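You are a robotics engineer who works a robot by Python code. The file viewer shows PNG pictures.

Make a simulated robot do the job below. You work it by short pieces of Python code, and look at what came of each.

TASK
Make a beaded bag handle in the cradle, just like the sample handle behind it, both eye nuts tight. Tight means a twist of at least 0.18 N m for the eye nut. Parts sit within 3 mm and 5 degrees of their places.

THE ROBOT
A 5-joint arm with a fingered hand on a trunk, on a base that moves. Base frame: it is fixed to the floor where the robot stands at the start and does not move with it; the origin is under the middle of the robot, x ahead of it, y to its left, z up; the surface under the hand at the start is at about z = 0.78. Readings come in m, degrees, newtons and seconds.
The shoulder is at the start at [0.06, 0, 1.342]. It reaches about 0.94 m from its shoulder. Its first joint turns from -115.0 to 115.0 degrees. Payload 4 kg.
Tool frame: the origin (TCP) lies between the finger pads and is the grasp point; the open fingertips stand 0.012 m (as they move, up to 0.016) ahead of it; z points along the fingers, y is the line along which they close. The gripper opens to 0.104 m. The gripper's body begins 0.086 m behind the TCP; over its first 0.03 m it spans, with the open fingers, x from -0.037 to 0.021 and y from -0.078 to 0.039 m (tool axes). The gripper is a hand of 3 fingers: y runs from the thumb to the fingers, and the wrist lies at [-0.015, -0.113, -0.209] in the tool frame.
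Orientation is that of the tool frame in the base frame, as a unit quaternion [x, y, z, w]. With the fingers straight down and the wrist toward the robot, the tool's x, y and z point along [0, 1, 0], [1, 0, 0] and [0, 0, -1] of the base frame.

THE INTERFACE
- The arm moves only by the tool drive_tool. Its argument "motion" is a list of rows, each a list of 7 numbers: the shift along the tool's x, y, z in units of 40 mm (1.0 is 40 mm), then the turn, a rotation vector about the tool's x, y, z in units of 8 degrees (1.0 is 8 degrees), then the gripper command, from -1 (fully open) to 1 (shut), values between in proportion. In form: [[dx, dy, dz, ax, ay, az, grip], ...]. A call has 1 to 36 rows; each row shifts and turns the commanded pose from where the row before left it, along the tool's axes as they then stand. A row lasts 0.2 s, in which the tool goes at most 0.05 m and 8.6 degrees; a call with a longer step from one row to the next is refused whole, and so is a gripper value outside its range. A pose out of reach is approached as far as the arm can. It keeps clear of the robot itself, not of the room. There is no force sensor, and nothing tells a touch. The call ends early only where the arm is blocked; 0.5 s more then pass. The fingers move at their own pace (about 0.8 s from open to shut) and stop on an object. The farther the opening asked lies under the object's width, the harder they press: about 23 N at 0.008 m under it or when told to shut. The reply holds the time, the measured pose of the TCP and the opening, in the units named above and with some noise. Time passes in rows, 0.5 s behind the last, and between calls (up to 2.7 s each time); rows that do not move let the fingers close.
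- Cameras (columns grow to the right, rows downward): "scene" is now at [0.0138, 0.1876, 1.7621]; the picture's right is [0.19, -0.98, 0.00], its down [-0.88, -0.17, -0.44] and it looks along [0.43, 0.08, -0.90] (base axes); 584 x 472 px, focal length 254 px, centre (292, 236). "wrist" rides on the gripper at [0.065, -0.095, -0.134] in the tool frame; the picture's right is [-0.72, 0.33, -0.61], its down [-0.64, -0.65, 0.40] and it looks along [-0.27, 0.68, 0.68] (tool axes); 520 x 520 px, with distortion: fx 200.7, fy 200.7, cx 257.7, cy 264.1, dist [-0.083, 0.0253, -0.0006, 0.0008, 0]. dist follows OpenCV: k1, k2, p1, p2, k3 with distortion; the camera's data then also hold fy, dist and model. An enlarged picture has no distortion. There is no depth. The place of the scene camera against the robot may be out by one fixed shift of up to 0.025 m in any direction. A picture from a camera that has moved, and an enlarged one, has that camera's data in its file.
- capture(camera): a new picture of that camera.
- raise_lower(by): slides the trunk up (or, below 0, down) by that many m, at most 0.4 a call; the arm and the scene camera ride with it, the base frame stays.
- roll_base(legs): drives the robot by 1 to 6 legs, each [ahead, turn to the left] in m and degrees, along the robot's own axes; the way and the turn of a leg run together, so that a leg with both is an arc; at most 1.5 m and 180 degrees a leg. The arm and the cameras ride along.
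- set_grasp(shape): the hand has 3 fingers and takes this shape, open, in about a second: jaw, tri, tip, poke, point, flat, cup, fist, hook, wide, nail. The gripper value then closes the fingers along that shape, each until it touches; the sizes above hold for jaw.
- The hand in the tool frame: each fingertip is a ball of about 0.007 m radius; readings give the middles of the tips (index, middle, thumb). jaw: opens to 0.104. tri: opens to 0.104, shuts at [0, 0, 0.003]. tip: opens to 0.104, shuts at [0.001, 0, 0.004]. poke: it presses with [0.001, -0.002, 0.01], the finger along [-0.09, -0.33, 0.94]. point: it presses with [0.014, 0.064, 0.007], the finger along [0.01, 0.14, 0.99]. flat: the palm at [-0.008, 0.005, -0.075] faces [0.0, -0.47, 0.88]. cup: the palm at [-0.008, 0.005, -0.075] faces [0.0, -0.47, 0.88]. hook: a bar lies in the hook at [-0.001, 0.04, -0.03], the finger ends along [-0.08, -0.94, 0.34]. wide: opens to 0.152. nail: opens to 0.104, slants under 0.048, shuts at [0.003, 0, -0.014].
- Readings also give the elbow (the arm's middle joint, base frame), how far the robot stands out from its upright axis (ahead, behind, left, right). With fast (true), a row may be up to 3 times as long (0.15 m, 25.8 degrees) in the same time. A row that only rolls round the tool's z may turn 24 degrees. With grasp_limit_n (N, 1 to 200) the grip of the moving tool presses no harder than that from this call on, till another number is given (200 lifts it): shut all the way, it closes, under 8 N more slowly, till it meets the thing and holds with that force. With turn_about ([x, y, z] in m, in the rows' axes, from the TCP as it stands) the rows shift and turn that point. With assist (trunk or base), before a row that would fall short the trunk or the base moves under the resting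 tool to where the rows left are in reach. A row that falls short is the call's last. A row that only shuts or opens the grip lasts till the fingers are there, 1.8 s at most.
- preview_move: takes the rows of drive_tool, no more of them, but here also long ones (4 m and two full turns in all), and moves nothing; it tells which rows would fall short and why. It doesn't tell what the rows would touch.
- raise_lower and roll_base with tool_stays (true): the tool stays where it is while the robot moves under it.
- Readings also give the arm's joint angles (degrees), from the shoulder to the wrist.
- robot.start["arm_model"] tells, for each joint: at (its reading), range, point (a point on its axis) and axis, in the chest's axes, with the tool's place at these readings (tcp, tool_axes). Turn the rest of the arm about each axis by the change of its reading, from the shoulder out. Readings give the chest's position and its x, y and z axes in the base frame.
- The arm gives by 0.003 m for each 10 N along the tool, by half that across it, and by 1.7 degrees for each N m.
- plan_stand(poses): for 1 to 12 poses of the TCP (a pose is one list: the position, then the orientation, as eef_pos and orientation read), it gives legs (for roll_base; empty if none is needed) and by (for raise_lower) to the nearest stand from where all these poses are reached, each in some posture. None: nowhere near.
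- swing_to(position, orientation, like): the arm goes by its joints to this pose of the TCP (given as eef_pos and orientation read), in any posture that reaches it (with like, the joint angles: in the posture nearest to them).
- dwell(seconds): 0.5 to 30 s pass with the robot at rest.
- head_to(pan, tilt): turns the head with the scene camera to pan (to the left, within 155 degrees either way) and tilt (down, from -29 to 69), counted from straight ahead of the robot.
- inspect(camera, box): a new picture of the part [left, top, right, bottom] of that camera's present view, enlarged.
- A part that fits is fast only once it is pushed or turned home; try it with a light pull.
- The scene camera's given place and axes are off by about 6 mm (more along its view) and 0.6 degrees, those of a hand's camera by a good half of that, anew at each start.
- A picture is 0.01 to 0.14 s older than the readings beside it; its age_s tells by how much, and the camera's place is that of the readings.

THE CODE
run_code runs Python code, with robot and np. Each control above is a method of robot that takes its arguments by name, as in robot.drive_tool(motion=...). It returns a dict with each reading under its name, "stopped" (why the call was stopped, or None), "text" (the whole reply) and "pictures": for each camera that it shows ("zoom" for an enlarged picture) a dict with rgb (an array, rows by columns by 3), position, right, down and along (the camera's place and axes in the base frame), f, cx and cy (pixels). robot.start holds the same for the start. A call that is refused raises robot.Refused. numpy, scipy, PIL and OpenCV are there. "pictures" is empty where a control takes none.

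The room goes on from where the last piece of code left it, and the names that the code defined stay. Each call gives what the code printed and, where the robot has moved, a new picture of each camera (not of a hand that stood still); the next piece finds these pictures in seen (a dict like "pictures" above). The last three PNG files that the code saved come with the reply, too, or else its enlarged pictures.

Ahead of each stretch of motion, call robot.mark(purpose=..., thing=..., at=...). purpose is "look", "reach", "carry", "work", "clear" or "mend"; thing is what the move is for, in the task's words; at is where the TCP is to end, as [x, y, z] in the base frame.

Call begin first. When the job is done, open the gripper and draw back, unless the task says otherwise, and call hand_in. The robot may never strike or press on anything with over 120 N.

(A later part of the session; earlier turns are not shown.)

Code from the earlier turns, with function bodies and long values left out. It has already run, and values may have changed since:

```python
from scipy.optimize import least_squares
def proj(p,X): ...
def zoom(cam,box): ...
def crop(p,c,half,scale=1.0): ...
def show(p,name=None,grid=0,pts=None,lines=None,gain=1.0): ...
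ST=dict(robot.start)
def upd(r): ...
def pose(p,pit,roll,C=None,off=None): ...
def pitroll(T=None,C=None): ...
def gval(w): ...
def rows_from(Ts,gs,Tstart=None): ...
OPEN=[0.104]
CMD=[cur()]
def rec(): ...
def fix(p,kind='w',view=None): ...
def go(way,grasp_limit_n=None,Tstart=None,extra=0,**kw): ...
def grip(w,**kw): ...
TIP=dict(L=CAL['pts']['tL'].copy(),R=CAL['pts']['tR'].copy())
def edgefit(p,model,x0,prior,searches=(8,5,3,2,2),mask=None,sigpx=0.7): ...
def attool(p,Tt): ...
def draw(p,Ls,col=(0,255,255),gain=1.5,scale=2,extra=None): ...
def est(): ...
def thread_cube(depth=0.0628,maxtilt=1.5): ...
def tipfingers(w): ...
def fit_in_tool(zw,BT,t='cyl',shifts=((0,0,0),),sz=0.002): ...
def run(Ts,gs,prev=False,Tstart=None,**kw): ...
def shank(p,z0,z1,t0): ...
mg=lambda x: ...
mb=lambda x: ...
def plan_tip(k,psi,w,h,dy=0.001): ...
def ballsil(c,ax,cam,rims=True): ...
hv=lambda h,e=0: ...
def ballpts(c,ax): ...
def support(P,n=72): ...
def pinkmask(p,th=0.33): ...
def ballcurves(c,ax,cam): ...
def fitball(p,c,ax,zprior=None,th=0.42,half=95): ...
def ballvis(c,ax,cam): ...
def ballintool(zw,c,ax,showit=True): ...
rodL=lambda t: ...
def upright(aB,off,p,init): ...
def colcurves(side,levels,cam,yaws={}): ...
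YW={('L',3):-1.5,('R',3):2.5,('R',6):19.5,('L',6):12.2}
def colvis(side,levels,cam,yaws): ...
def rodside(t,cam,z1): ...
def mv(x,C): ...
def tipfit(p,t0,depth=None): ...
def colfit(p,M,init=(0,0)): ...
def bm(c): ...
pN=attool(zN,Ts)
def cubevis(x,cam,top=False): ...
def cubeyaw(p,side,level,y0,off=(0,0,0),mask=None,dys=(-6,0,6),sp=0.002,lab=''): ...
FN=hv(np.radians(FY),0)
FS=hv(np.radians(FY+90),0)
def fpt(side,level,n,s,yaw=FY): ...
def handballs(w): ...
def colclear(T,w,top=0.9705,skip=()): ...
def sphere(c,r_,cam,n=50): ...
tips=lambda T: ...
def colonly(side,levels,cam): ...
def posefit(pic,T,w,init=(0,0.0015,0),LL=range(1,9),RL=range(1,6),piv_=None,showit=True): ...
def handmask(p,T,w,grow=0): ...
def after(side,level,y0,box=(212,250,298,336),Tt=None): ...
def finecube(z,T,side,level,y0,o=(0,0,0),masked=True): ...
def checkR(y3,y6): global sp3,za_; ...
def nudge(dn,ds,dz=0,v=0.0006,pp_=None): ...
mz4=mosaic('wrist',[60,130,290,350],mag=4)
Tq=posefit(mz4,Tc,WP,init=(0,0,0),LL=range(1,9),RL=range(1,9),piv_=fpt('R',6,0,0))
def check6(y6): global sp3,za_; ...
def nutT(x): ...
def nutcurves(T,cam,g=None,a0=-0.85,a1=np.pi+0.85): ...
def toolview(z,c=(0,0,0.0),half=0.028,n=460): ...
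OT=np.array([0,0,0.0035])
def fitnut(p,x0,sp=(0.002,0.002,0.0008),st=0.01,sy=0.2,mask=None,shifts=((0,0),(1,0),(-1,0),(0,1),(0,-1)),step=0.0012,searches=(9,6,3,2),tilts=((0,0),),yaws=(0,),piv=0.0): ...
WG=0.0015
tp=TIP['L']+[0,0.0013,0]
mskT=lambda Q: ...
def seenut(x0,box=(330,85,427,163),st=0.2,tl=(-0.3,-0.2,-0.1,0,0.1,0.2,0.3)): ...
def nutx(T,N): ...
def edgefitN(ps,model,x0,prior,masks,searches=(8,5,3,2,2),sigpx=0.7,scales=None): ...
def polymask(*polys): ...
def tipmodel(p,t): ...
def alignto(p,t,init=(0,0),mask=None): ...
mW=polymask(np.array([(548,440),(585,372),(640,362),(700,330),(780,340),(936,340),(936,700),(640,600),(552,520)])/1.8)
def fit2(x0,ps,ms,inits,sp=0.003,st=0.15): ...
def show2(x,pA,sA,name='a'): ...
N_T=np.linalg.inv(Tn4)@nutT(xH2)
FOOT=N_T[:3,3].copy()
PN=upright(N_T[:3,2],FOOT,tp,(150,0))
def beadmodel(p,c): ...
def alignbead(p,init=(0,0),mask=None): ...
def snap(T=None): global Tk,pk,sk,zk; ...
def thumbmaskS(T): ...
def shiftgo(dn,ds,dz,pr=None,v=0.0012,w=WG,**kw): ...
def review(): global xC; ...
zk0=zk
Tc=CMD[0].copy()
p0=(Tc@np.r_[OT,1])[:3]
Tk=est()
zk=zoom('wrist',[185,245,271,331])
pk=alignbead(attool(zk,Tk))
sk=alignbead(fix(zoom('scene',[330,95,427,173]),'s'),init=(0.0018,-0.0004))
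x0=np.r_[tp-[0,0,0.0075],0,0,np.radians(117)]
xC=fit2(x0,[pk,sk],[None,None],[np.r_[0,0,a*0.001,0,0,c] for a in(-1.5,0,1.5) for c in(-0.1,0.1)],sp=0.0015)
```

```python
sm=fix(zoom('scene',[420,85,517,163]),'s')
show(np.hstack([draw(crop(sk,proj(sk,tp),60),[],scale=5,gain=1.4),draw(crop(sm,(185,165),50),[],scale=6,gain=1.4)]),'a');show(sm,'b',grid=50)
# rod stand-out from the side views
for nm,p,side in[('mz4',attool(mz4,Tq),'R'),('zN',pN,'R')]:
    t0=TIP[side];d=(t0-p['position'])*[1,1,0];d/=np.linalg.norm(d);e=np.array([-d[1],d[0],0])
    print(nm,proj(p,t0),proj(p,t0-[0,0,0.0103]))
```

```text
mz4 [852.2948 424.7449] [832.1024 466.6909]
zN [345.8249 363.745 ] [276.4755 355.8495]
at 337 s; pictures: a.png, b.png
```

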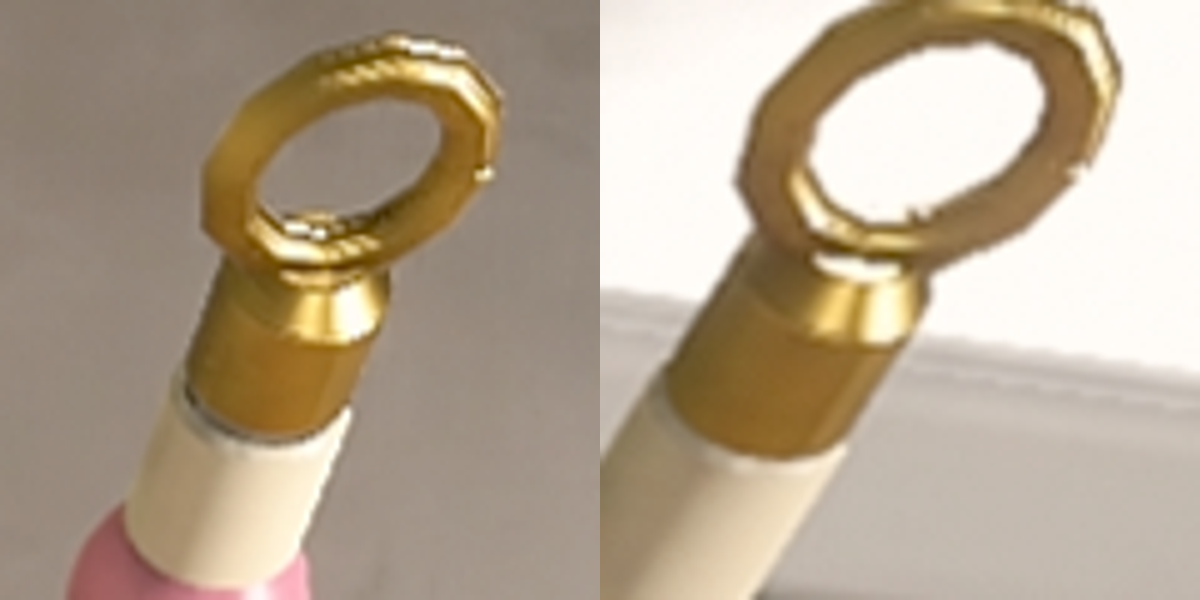

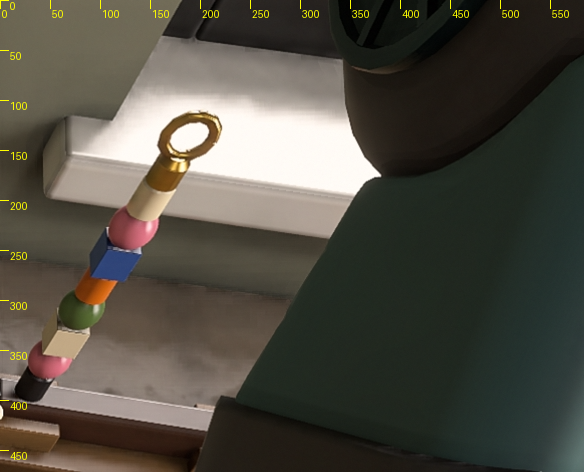

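```python
OQ=np.array([-0.001,0,0.0035]);RODL=tp.copy();ZF=tp[2]-0.0092
def rollfor(p,hh,near):
    """roll that points the closing line (thumb to fingers) along heading hh"""
    def f(v):
        T=pose(p,180,v[0],off=OQ)[0];return [(np.degrees(np.arctan2(T[1,1],T[0,1]))-hh+180)%360-180]
    return least_squares(f,[near]).x[0]
Q=np.r_[RODL[:2],ZF+0.0325];ro=rollfor(Q,31,-10);print(ro)
robot.mark(purpose='reach',thing='first eye nut',at=pose(Q,180,ro,off=OQ)[0][:3,3].round(4).tolist())
r=upd(robot.set_grasp(shape='jaw'));OPEN[0]=0.104
r=go([(*(Q+[0,0,0.035]),178,ro,0.045),(*(Q+[0,0,0.018]),180,ro,0.034),(*Q,180,ro,0.03)],off=OQ,v=0.009,w=3,acc=0.005,vend=0.003,blend=0.006,Tstart=est(),grasp_limit_n=8);print(r['fingertips'])
def seeboth(x0,masks=(None,None),zbox=[212,255,298,341],inits=None,tipsr=0.0065):
    global Tk,zk,pk,sk
    Tk=est();zk=zoom('wrist',zbox);pk=attool(zk,Tk);sk=fix(zoom('scene',SBOX),'s');sk['position']=sk['position']-np.array(sk['right'])*SOFF[0]-np.array(sk['down'])*SOFF[1]
    c=(nutT(x0)@[0,0,0.018,1])[:3];ex=lambda p:[sphere(t,tipsr,p['position']) for t in tips(Tk)]
    show(np.hstack([draw(crop(pk,proj(pk,c),200),nutcurves(nutT(x0),pk['position']),extra=ex(pk),scale=1.5,gain=1.4),draw(crop(sk,proj(sk,c),75),nutcurves(nutT(x0),sk['position']),extra=ex(sk),scale=4,gain=1.5)]),'a')
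SBOX=[330,95,427,173];SOFF=[0.0021,-0.0006];xL=np.r_[RODL[:2],ZF,0,0,np.radians(121)];seeboth(xL)
```

```text
-10.024379129346094
t 340.4 pos [0.5173 0.5117 0.993 ] err mm [-0.6 -1.5 -2.4] deg [-0.06  0.04  0.15] open 0.0311
   cam-cmd mm [ 1.1 -1.3 -0.4] deg [ 0.06 -0.07 -0.11] 9 rows
[[0.0063, 0.021, 0.0026], [-0.0112, 0.0214, 0.004], [-0.0003, -0.022, 0.0032]]
at 340 s; pictures: scene, wrist, a.png
```

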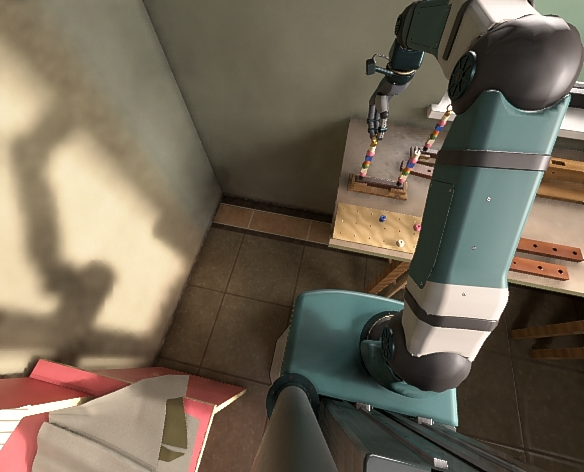

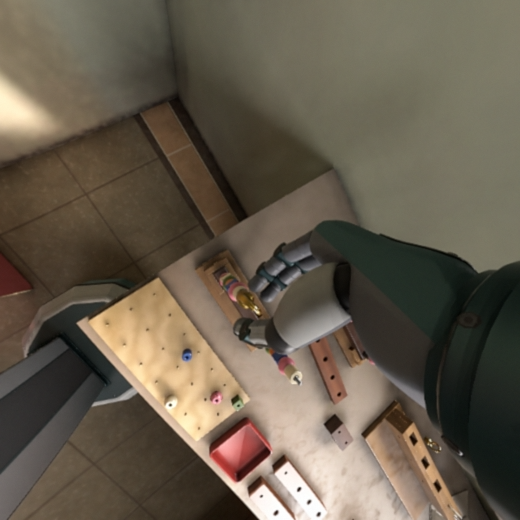

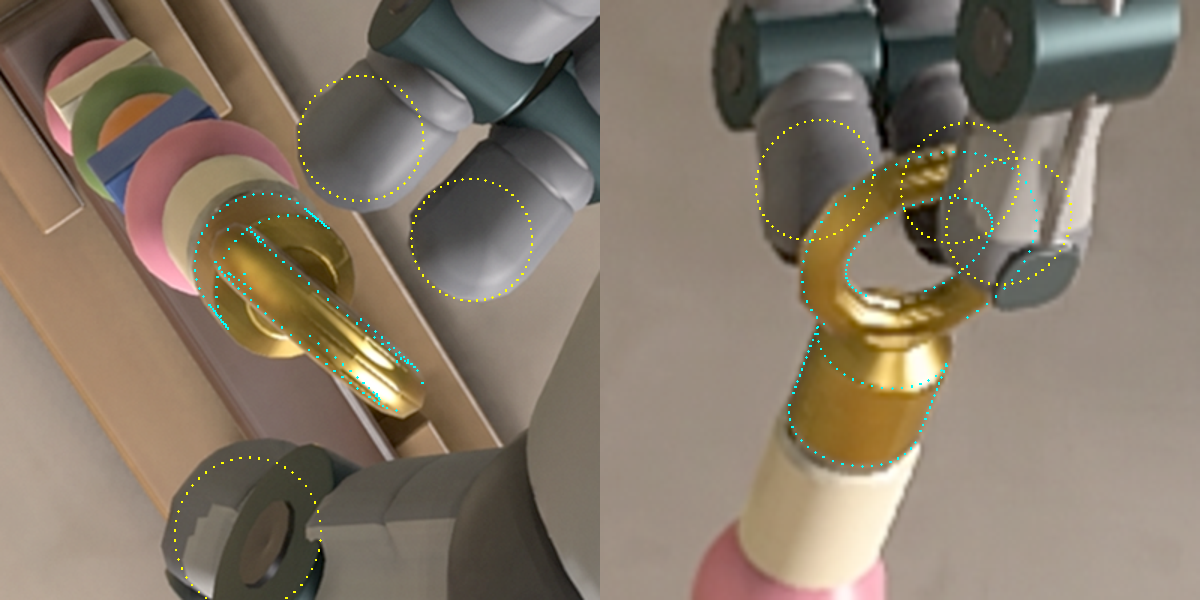

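```python
def turn(Q0,r0,r1,w,dz=0.0,step=7.5,Tstart=None,fast=False,w1=None,off=None,ease=3,pit=180,**kw):
    off=OQ if off is None else off;n=int(np.ceil(abs(r1-r0)/step+ease*0.75));v=np.minimum(1,np.minimum((np.arange(n)+0.75)/ease,(n-np.arange(n)-0.25)/ease)*1.15);s=np.cumsum(v)/v.sum()
    out=[pose(Q0+[0,0,dz*a],pit,r0+(r1-r0)*a,off=off) for a in s];assert all(o[2] for o in out)
    Ts=[o[0] for o in out];gs=[gval(w if w1 is None else w+(w1-w)*a) for a in s];rows=rows_from(Ts,gs,CMD[0] if Tstart is None else Tstart);assert len(rows)<=36,len(rows)
    tx=robot.preview_move(motion=rows)['text'];assert tx.startswith('every row is in reach'),tx
    if fast: kw['fast']=True
    r=upd(robot.drive_tool(motion=rows,**kw));OPEN[0]=w if w1 is None else w1;CMD[0]=Ts[-1];Tk=rec()
    print('t',r['t'],len(rows),'rows; open',r['opening'],'roll',r['joint angles'][-1],'tips',(np.array(r['fingertips'])*1e3).round(1).tolist(),'cam-cmd',((Tk[:3,3]-Ts[-1][:3,3])*1e3).round(1));return r
robot.mark(purpose='work',thing='first eye nut: screw it down',at=pose(Q,180,171,off=OQ)[0][:3,3].round(4).tolist())
Ts=est();WF=0.0095;grip(WF,grasp_limit_n=8)
r=turn(Q,ro,171,WF,dz=-0.0005,Tstart=Ts)
xL[5]=np.arctan2(CMD[0][1,0],CMD[0][0,0]);seeboth(xL)
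```

```text
t 341.9 open 0.0112 [[0.0062, 0.0088, 0.0031], [-0.0108, 0.0117, 0.0032], [-0.0006, -0.0109, 0.001]] [0.5172, 0.512, 0.9931]
t 347.8 27 rows; open 0.0099 roll 171.2 tips [[6.2, 8.8, 3.1], [-11.0, 11.3, 3.7], [-0.2, -14.4, 3.0]] cam-cmd [-1.  -0.7  0.1]
at 348 s; pictures: scene, wrist, a.png
```

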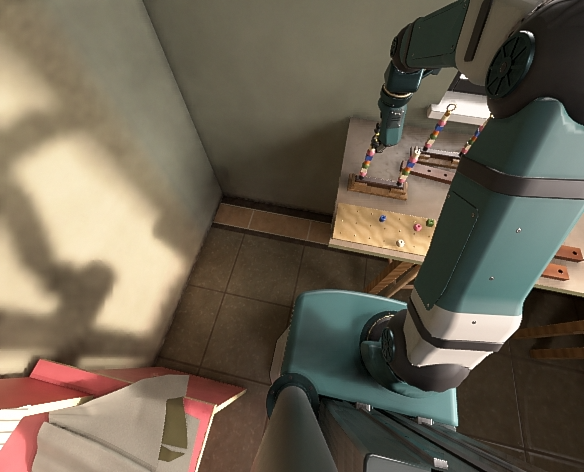

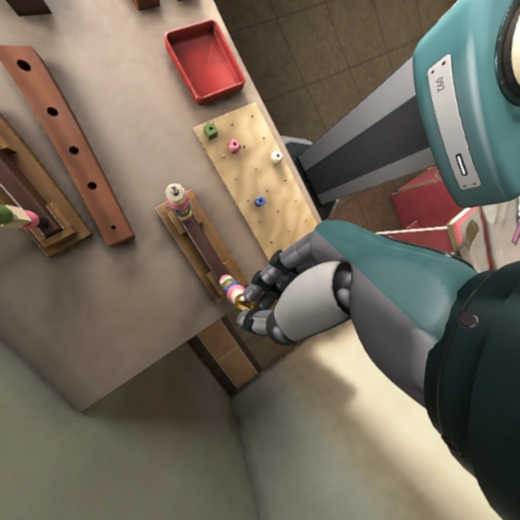

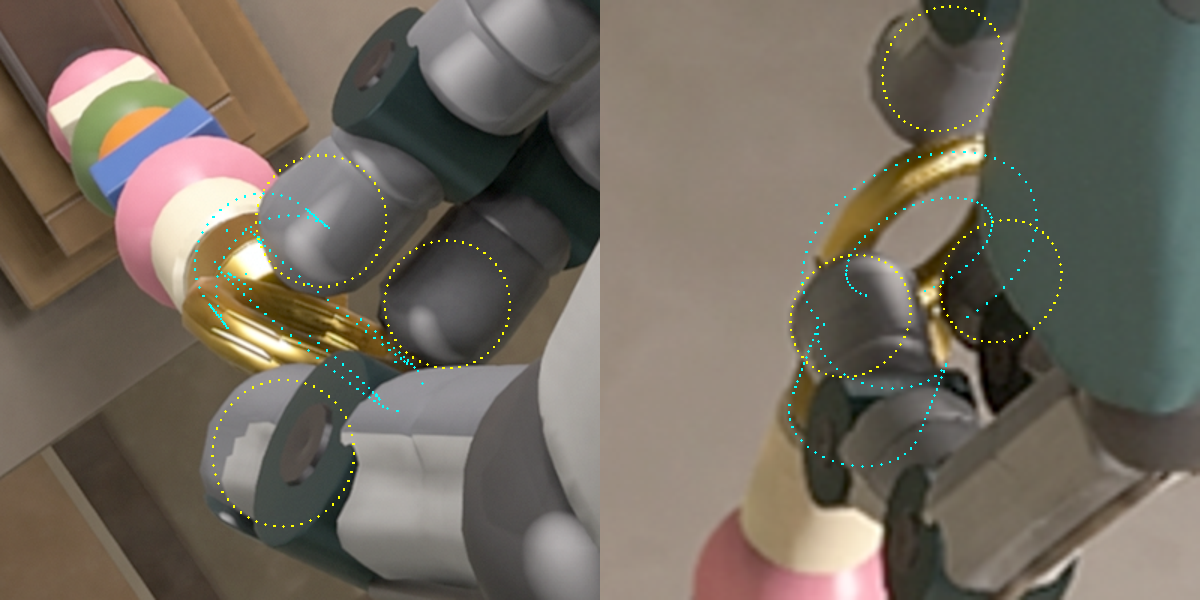

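```python
def ringhead(p,x0,mask=None,yaws=np.radians([-15,0,15,30])):
    return fitnut(p,x0,sp=(0.002,0.002,0.0005),st=0.02,sy=0.5,mask=mask,yaws=yaws,shifts=((0,0),(1,0),(-1,0),(0,1),(0,-1)),step=0.0015)
xw=ringhead(pk,xL,mask=handmask(pk,Tk,WF));print('lag',np.degrees(xw[5]-xL[5]))
hd=np.degrees(xw[5])%180;ro=rollfor(Q,hd-90,-25);print('ring',hd,'roll',ro)
sk0=fix(zoom('scene',SBOX),'s');grip(0.036)
r=turn(Q-[0,0,0.0005],171,ro,0.036,step=15,fast=True)
xL[5]=np.radians(hd);seeboth(xL)
```

```text
nut fit 0.33 foot [0.5172 0.5125 0.9601] moved [ 0.6  1.3 -0. ] tilt [-0.2  1.1] heading -31.6
lag 26.74501596390168
ring 148.37034367638051 roll -35.52942545326973
t 349.2 open 0.0344 [[0.0059, 0.0243, 0.0043], [-0.0109, 0.0255, 0.0037], [-0.0005, -0.0256, 0.0026]] [0.5146, 0.5088, 0.9935]
t 353.0 17 rows; open 0.0347 roll -35.5 tips [[5.9, 24.3, 4.3], [-10.9, 25.5, 3.7], [-0.5, -25.6, 2.6]] cam-cmd [-0.3  2.4 -1.1]
at 353 s; pictures: scene, wrist, a.png
```

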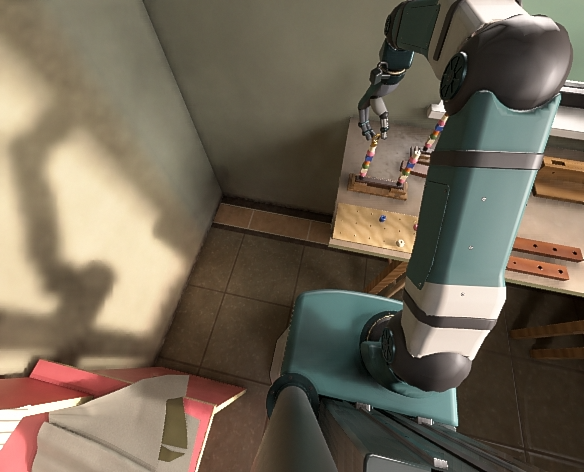

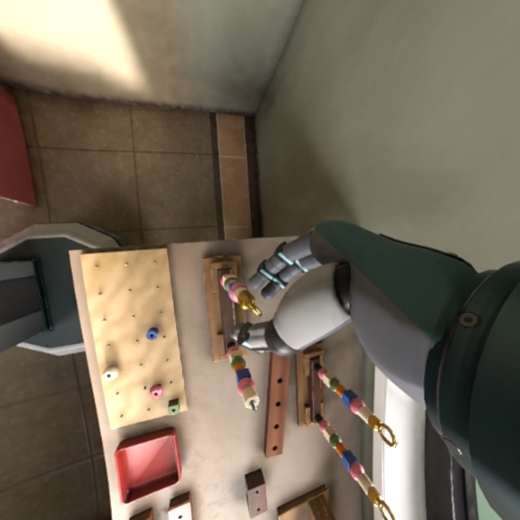

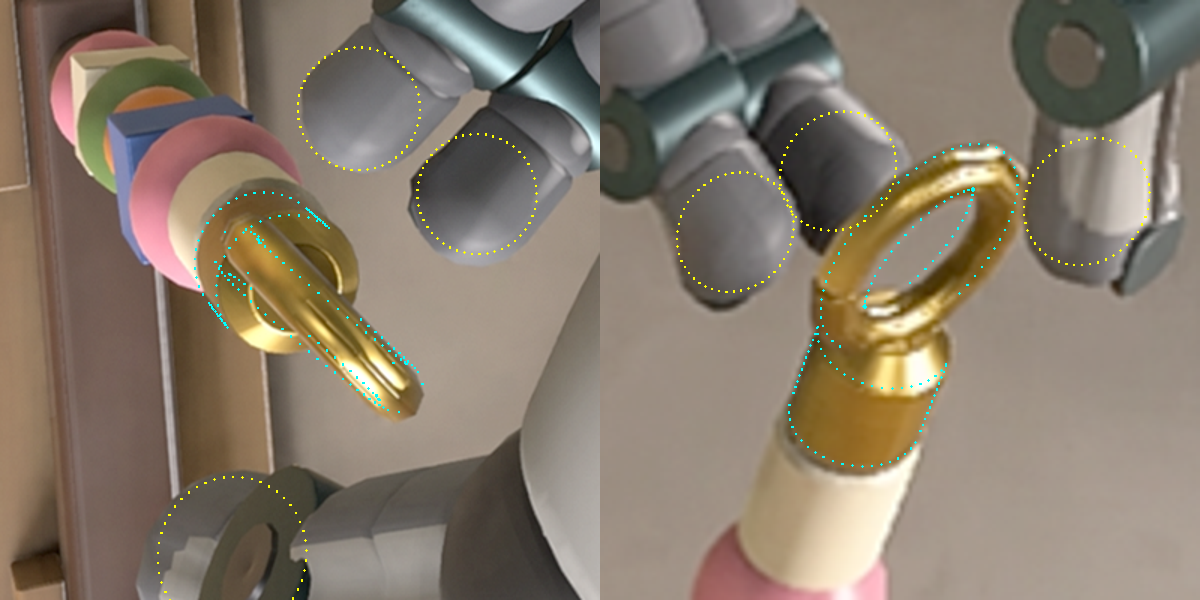

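```python
def nutstate(hd,zf=-0.0095):
    global xC,pk2,sk2
    pk2=alignbead(pk);sk2=alignbead(sk);x0=np.r_[tp+[0,0,zf],0,0,np.radians(hd)]
    xC=fit2(x0,[pk2,sk2],[None,None],[np.r_[0,0,a*0.001,0,0,c] for a in(-0.5,0.5) for c in(-0.15,0,0.15)],sp=np.array([0.0002,0.0002,0.002]),st=0.01);show2(xC,pk2,sk2,'b');return xC
nutstate(141)
sp4=fix(zoom('scene',[340,125,437,203]),'s');ims=[cubeyaw(sp4,*k,14,sp=0.001)[1] for k in YW];show(np.hstack(ims),'c')
show(draw(crop(sk,proj(sk,tp-[0,0,0.008]),36),[],scale=10,gain=1.4),'a')
```

```text
bead shows off [ 0.61 -0.27] 0.66
bead shows off [0.11 0.1 ] 0.84
fit [0.71 0.8 ] foot - tip n,s,z [-0.37  0.16 -9.44] axis n,s deg [-0.2  0.4] heading 141.7
 L 3 fit 0.83 off [0.4 0.3 0.5] yaw 13.6
 R 3 fit 0.97 off [-0.3 -0.1 -0.3] yaw 14.4
 R 6 fit 0.88 off [-0.3  0.1 -0.5] yaw 12.7
 L 6 fit 0.97 off [ 0.2 -0.6 -0.1] yaw 17.0
at 353 s; pictures: b.png, c.png, a.png
```

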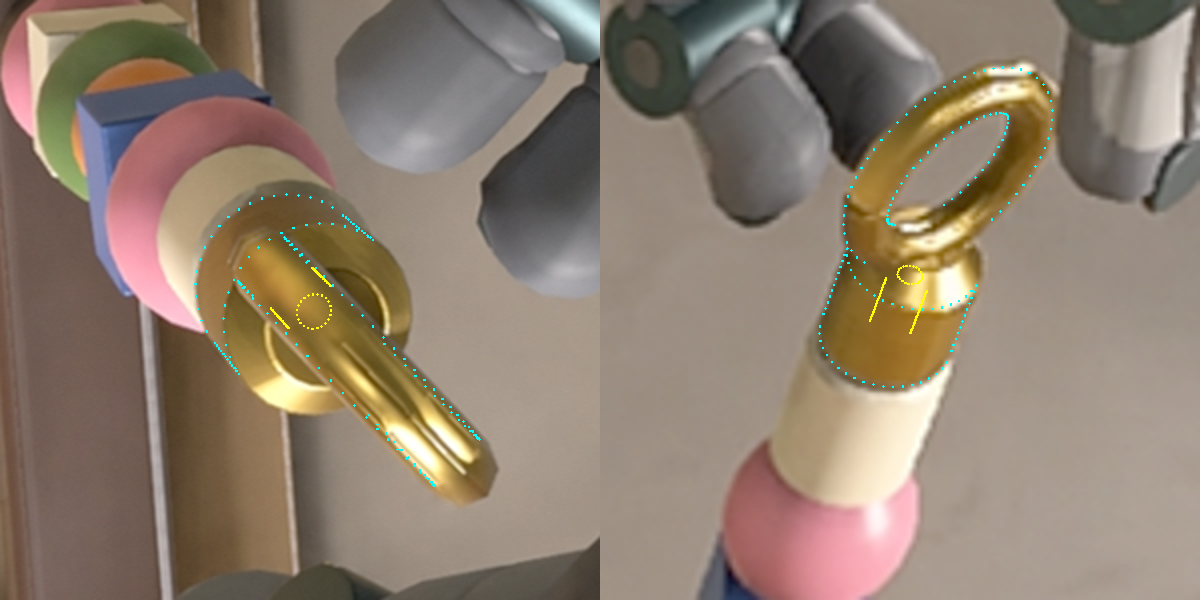

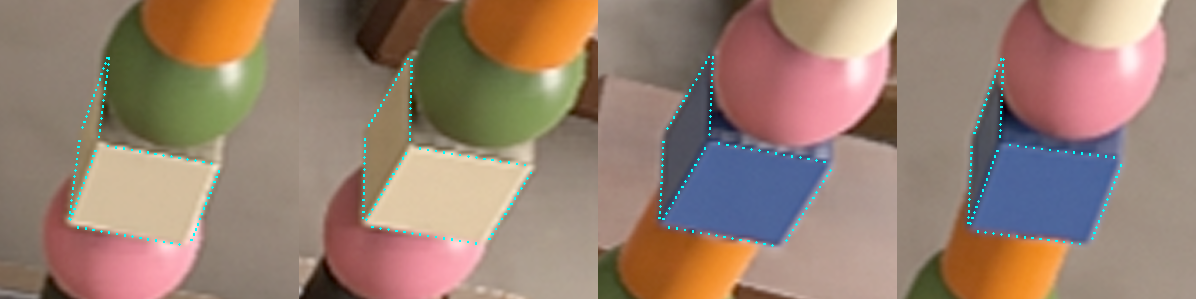

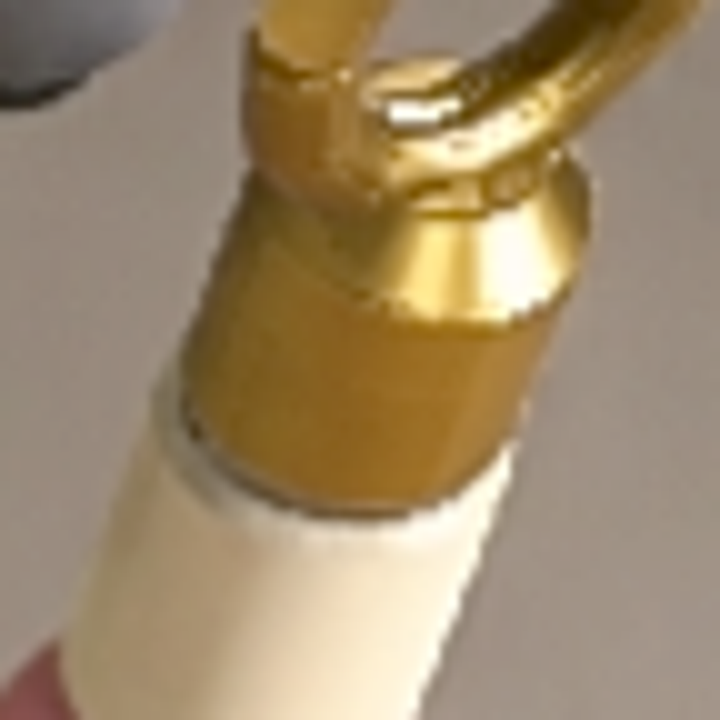

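```python
Q=np.r_[RODL[:2],tp[2]-0.0096+0.0325];Ts=est();grip(WF,grasp_limit_n=8)
r=turn(Q,-35.5,171,WF,dz=-0.0005,Tstart=Ts)
xL[2]=tp[2]-0.0099;xL[5]=np.arctan2(CMD[0][1,0],CMD[0][0,0])+np.radians(19);seeboth(xL)
```

```text
t 354.3 open 0.0119 [[0.0056, 0.01, 0.003], [-0.0105, 0.0116, 0.0029], [0.0005, -0.0101, 0.0022]] [0.5162, 0.5135, 0.994]
t 360.8 30 rows; open 0.0067 roll 171.1 tips [[6.5, 10.9, 4.0], [-11.3, 12.2, 4.3], [-2.1, -14.6, 4.5]] cam-cmd [-0.8 -0.2 -0.1]
at 361 s; pictures: scene, wrist, a.png
```

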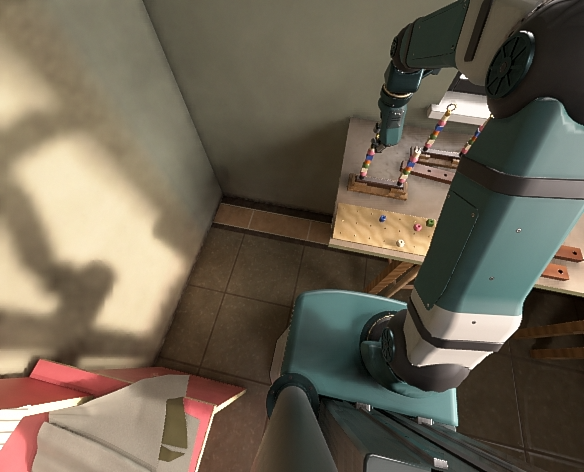

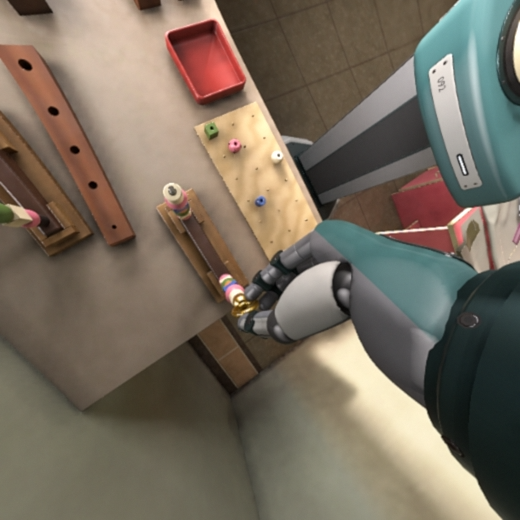

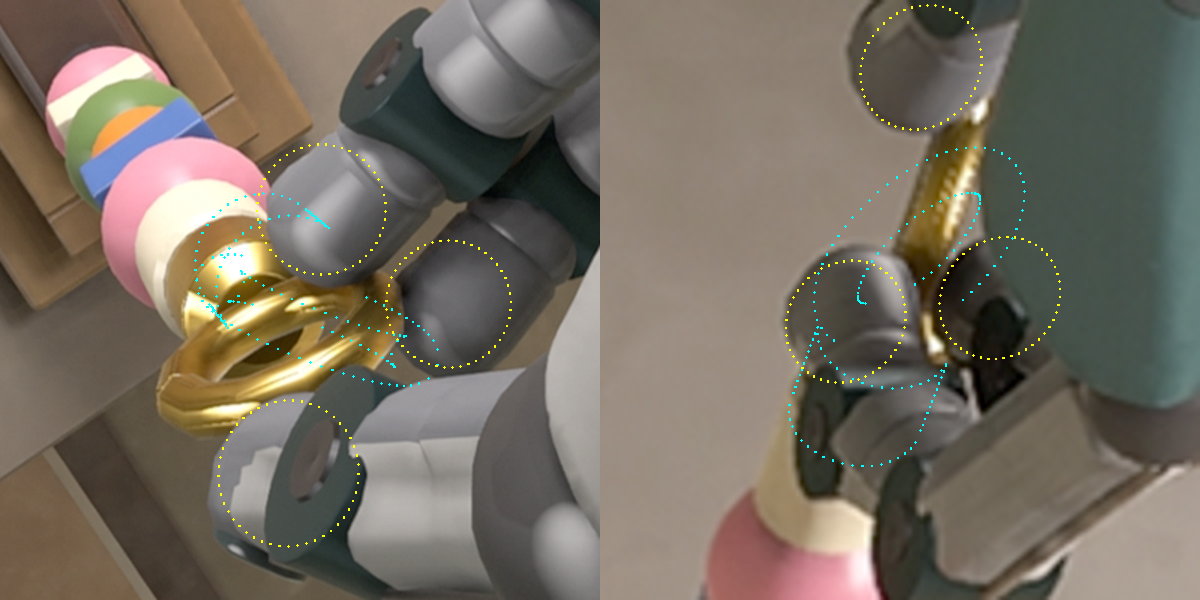

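```python
x0=xL.copy();x0[5]=np.radians(5);x0[:3]+=FS*0.0015
xw=ringhead(pk,x0,mask=handmask(pk,Tk,WF),yaws=np.radians([-20,-10,0,10]))
sA_=fix(zoom('scene',[340,125,437,203]),'s')
show(np.hstack([draw(crop(sp4,(250,300),(230,150)),[],scale=1.3),draw(crop(sA_,(250,300),(230,150)),[],scale=1.3)]),'b')
for p in(sp4,sA_): print([ (colfit(p,colonly(s,lv,p['position']))*1e3).round(1) for s,lv in(('L',(1,2)),('L',(4,5)),('R',(1,2)),('R',(4,5)))])
show(draw(pk,nutcurves(nutT(xw),pk['position']),scale=1.6,gain=1.3),'a')
```

```text
nut fit 0.26 foot [0.5147 0.5135 0.9594] moved [-1.6  0.8  0. ] tilt [0.1 0.5] heading -15.6
col [ 0.84 -0.5 ] 0.94
col [ 0.56 -0.48] 0.92
col [0.94 0.52] 0.94
col [0.06 0.64] 0.8
[array([ 0.8, -0.6,  0.2]), array([ 0.6, -0.3,  0.2]), array([-0. , -1. , -0.2]), array([-0.5, -0.3, -0.3])]
col [ 2.11 -1.82] 0.91
col [ 1.73 -2.34] 0.91
col [ 2.13 -0.73] 0.92
col [ 1.08 -1.37] 0.7
[array([ 2.4, -1.2,  0.8]), array([ 2.7, -0.6,  1. ]), array([ 1.5, -1.6,  0.3]), array([ 1.6, -0.4,  0.6])]
at 361 s; pictures: b.png, a.png
```

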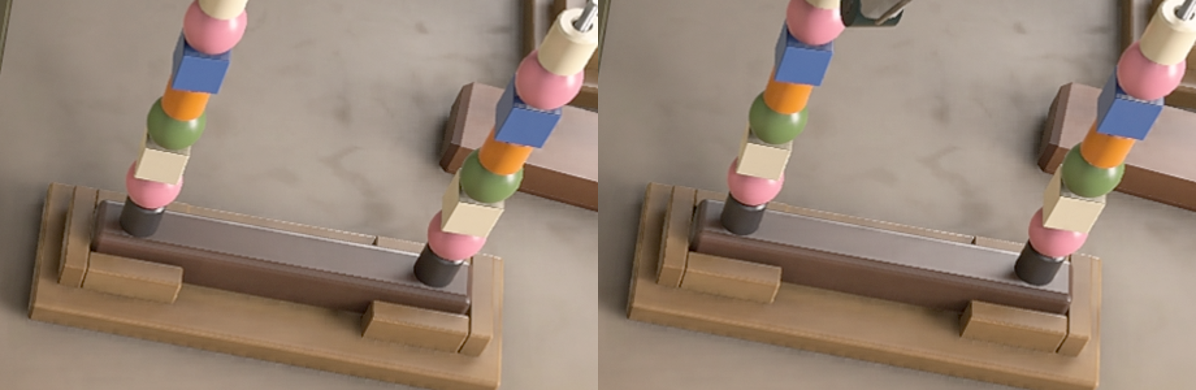

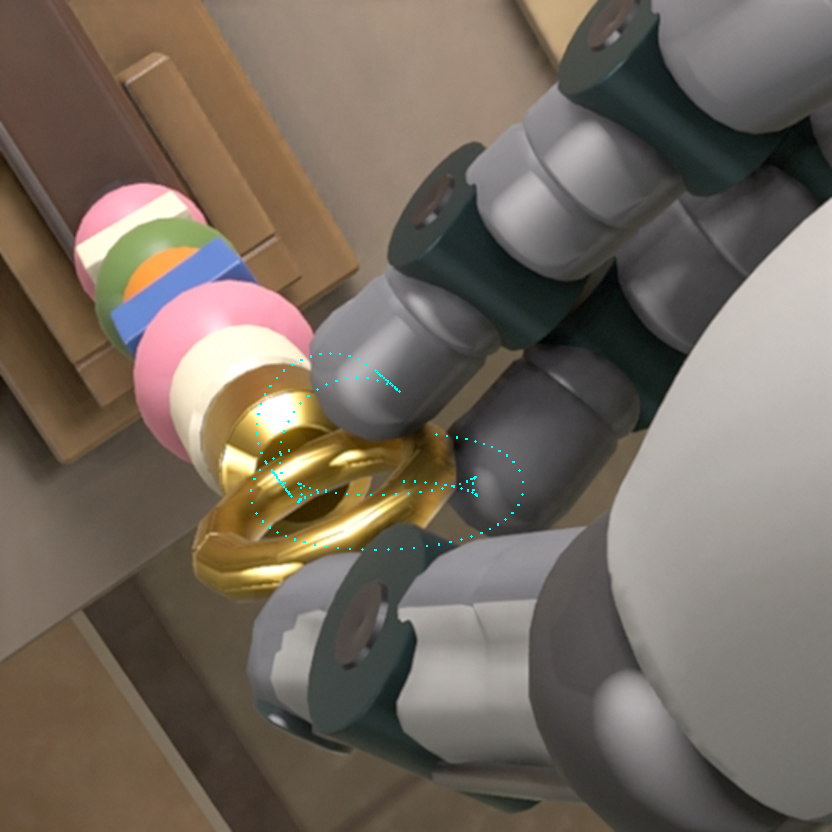

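```python
Q=np.r_[RODL[:2],tp[2]-0.0099+0.0325];Qn=Q+FN*0.0018;ro=rollfor(Qn,101,-75);print(ro)
grip(0.044);Tc=CMD[0].copy()
def turn2(Q0,Q1,r0,r1,w,step=15,fast=True,off0=None,off1=None,w1=None,Tstart=None,ease=3,**kw):
    off0=OQ if off0 is None else off0;off1=off0 if off1 is None else off1
    n=int(np.ceil(abs(r1-r0)/step+ease*0.75));v=np.minimum(1,np.minimum((np.arange(n)+0.75)/ease,(n-np.arange(n)-0.25)/ease)*1.15);s=np.cumsum(v)/v.sum()
    out=[pose(Q0+(Q1-Q0)*a,180,r0+(r1-r0)*a,off=off0+(off1-off0)*a) for a in s];assert all(o[2] for o in out)
    Ts=[o[0] for o in out];gs=[gval(w if w1 is None else w+(w1-w)*a) for a in s];rows=rows_from(Ts,gs,CMD[0] if Tstart is None else Tstart);assert len(rows)<=36,len(rows)
    tx=robot.preview_move(motion=rows)['text'];assert tx.startswith('every row is in reach'),tx
    if fast: kw['fast']=True
    r=upd(robot.drive_tool(motion=rows,**kw));OPEN[0]=w if w1 is None else w1;CMD[0]=Ts[-1];Tk=rec()
    print('t',r['t'],len(rows),'rows; open',r['opening'],'roll',r['joint angles'][-1],'tips',(np.array(r['fingertips'])*1e3).round(1).tolist(),'cam-cmd',((Tk[:3,3]-Ts[-1][:3,3])*1e3).round(1));return r
r=turn2(Q,Qn,171,ro,0.044)
xL[:3]=Qn-[0,0,0.0325];xL[5]=np.radians(11);seeboth(xL);nutstate(11,-0.0098)
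show(draw(crop(sk,proj(sk,xL[:3]+[0,0,0.002]),36),[],scale=10,gain=1.4),'c')
```

```text
-75.81310722699754
t 362.2 open 0.0415 [[0.0065, 0.0288, 0.0033], [-0.0114, 0.0284, 0.0034], [-0.0002, -0.0305, 0.0033]] [0.515, 0.5083, 0.9932]
t 366.6 19 rows; open 0.0415 roll -75.7 tips [[6.5, 28.8, 3.3], [-11.4, 28.4, 3.4], [-0.2, -30.5, 3.3]] cam-cmd [ 0.9 -0.7 -0.1]
bead shows off [-0.49 -0.46] 0.74
bead shows off [0.96 0.67] 0.78
fit [0.81 0.78] foot - tip n,s,z [ 0.04  0.15 -9.65] axis n,s deg [-0.3  0.3] heading 8.2
at 367 s; pictures: scene, wrist, a.png, b.png, c.png
```

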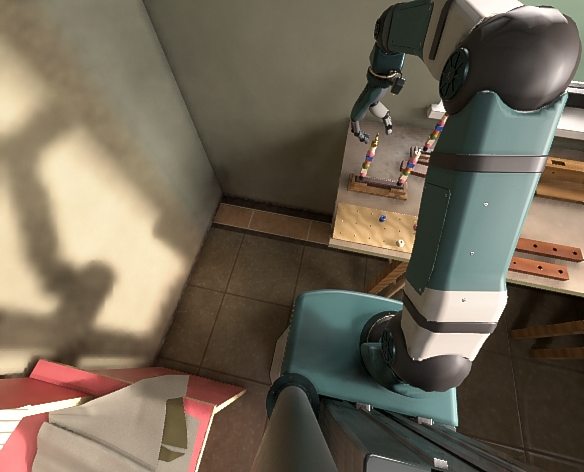

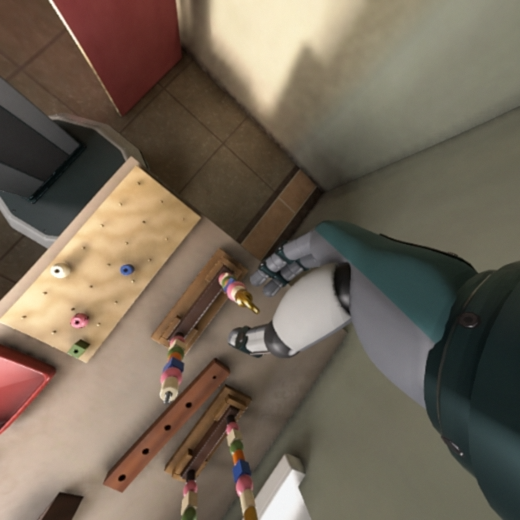

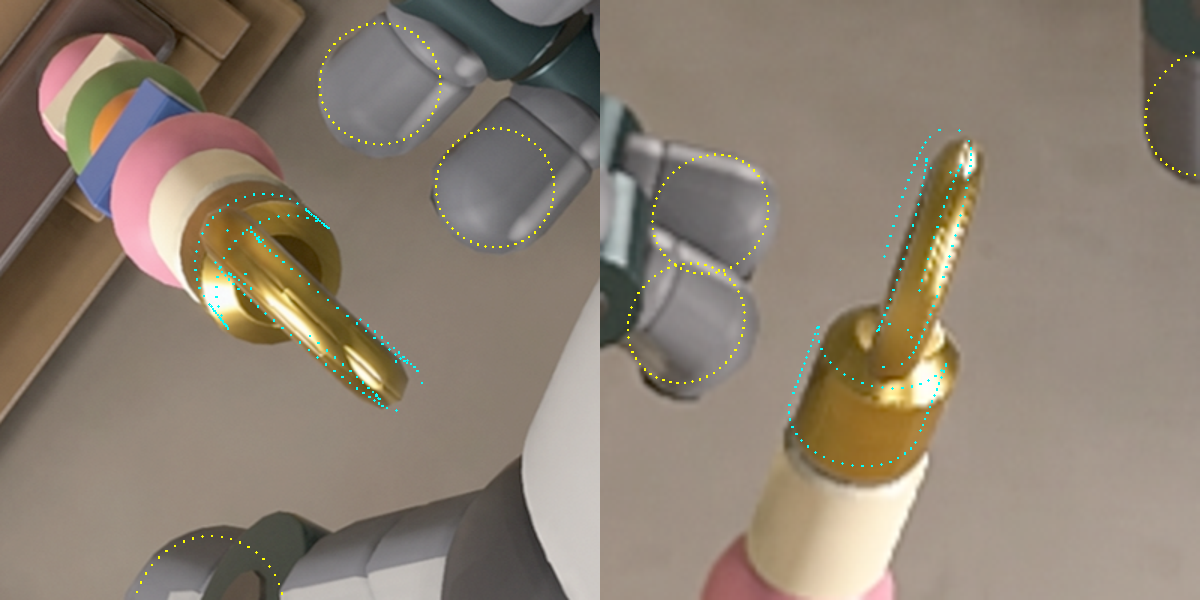

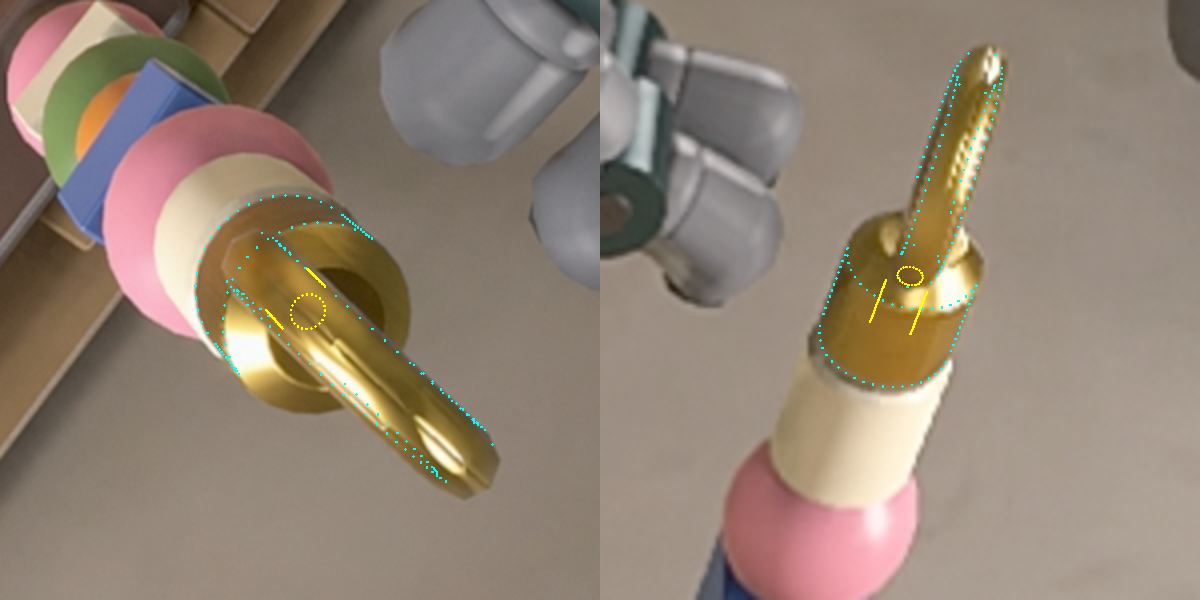

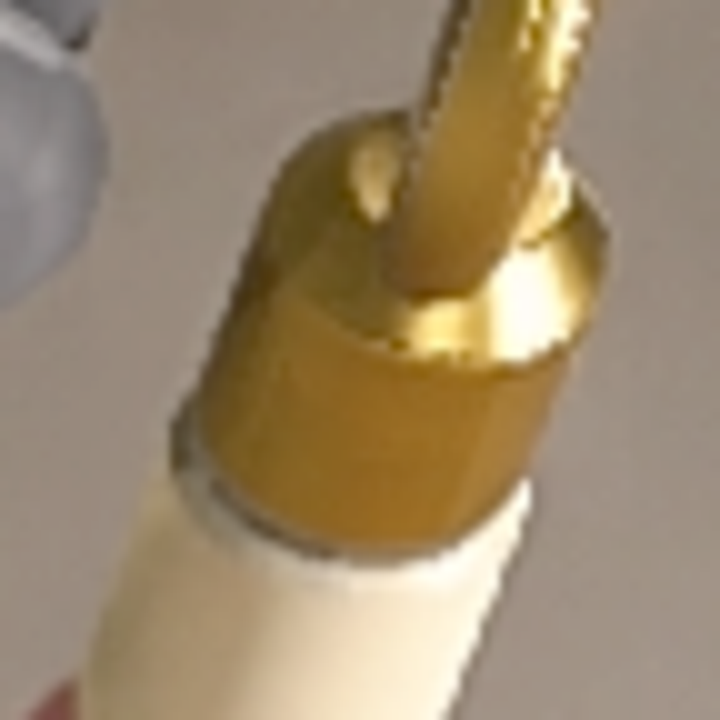

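```python
Tal=Tk.copy();Tal[:3,3]+=pk2['position']-np.array(pk['position']);ZF=tp[2]-0.0097
OQ2=np.array([-0.005,0,0.0035]);Q2=np.r_[tp[:2],ZF+0.0255+0.0015];ro=rollfor(Q2,98.5,-73)
robot.mark(purpose='work',thing='first eye nut: tighten it',at=pose(Q2,180,ro+30,off=OQ2)[0][:3,3].round(4).tolist())
r=go([(*Q2,180,ro,0.02)],off=OQ2,v=0.003,acc=0.002,Tstart=Tal)
r=grip(0.0,grasp_limit_n=200);rec()
def seetight(hd):
    global Tk,zk,pk,sk
    Tk=CMD[0].copy();zk=zoom('wrist',[212,255,298,341]);pk=attool(zk,Tk);sk=fix(zoom('scene',[335,110,432,203]),'s')
    x0=np.r_[tp[:2],ZF,0,0,np.radians(hd)];c=(nutT(x0)@[0,0,0.018,1])[:3]
    a=draw(crop(pk,proj(pk,c),200),nutcurves(nutT(x0),pk['position']),scale=1.5,gain=1.4);b=draw(crop(sk,proj(sk,c),75),[],scale=4,gain=1.5);show(np.hstack([a,b]),'a');show(draw(sk,[],scale=1.7,gain=1.4),'b')
seetight(8.2)
```

```text
t 368.1 pos [0.5098 0.5115 0.9884] err mm [-1.6 -1.1 -1. ] deg [-0.07  0.16 -0.22] open 0.02
   cam-cmd mm [-0.9  1.9 -0.2] deg [ 0.    0.23 -0.24] 5 rows
t 369.0 open 0.0102 [[0.0053, 0.013, 0.0039], [-0.0126, 0.0119, 0.0028], [-0.0004, -0.0106, 0.0032]] [0.5099, 0.5118, 0.9883]
at 369 s; pictures: scene, wrist, a.png, b.png
```

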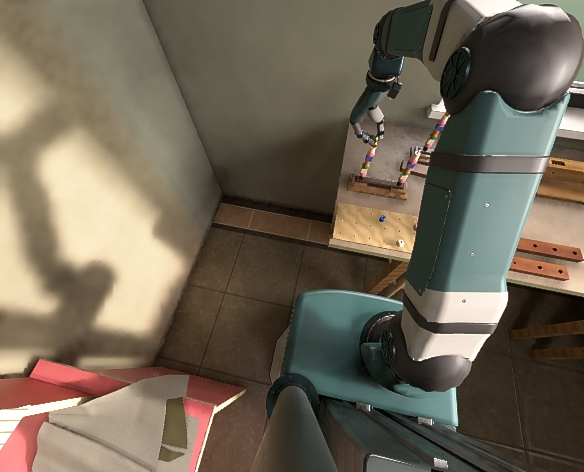

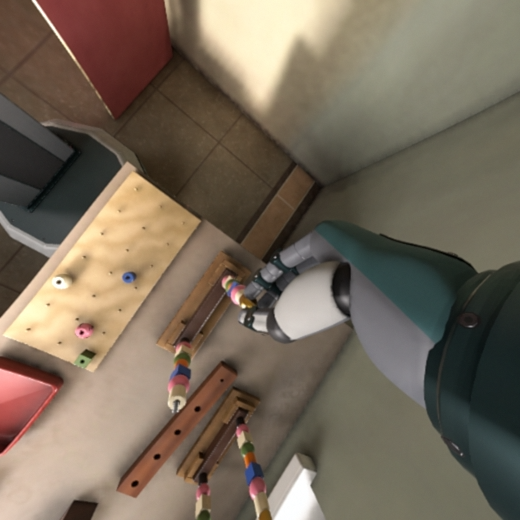

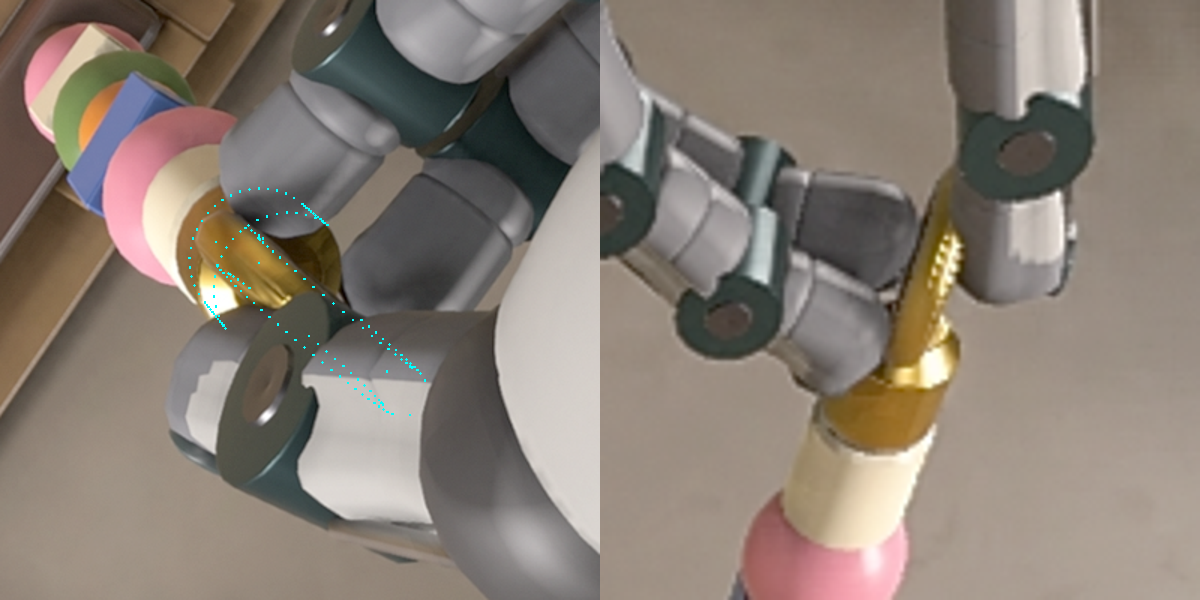

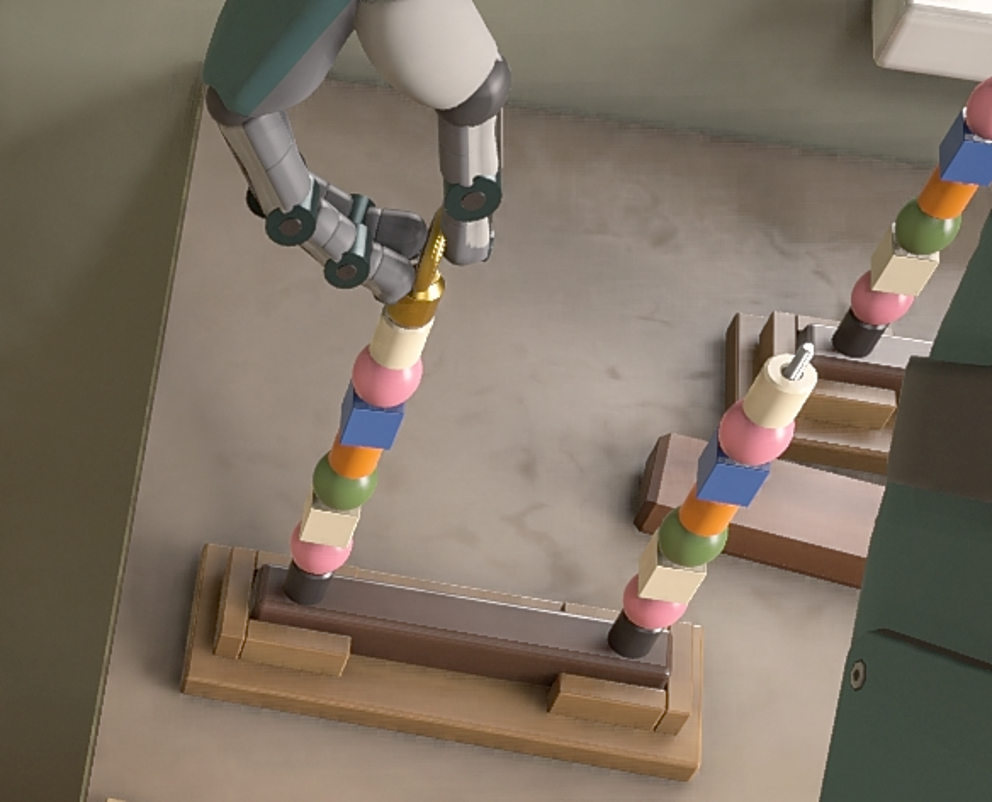

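```python
def framestate(p):
    out=[]
    for s,lv in(('L',(1,2)),('L',(5,7)),('R',(1,2)),('R',(5,7))):
        M=colonly(s,lv,p['position']);r_,d_=np.array(p['right']),np.array(p['down']);best=None
        for a in(-0.002,0,0.002,0.004):
            for b in(-0.004,-0.002,0,0.002):
                x,q_=edgefit(p,lambda x:[c+r_*x[0]+d_*x[1] for c in M],[a,b],lambda x:x/0.02,searches=(3,2))
                if best is None or q_>best[1]: best=(x,q_)
        out.append(f'{s}{lv[0]}: {(best[0]*1e3).round(1)}')
    print('frame (right, down mm)',' '.join(out))
framestate(sp4);framestate(sk);BG0=zoom('wrist',[20,200,200,380])
r=turn2(Q2,Q2,ro,ro+30,0,step=5,fast=False,off0=OQ2);RO=ro+30
seetight(8.2-15);framestate(sk)
```

```text
frame (right, down mm) L1: [ 0.8 -0.5] L5: [ 0.7 -0.3] R1: [0.9 0.5] R5: [-0.1  0.7]
frame (right, down mm) L1: [ 1.7 -0.1] L5: [1.  1.3] R1: [1.8 0.3] R5: [0.5 1.3]
t 371.2 9 rows; open 0.0085 roll -43.2 tips [[4.8, 12.9, 4.1], [-10.3, 9.8, 2.0], [0.0, -10.6, 2.2]] cam-cmd [-0.6  0.1 -0.1]
frame (right, down mm) L1: [ 1.5 -0.2] L5: [0.6 0.3] R1: [ 2.  -0.3] R5: [ 0.2 -0.3]
at 371 s; pictures: scene, wrist, a.png, b.png
```

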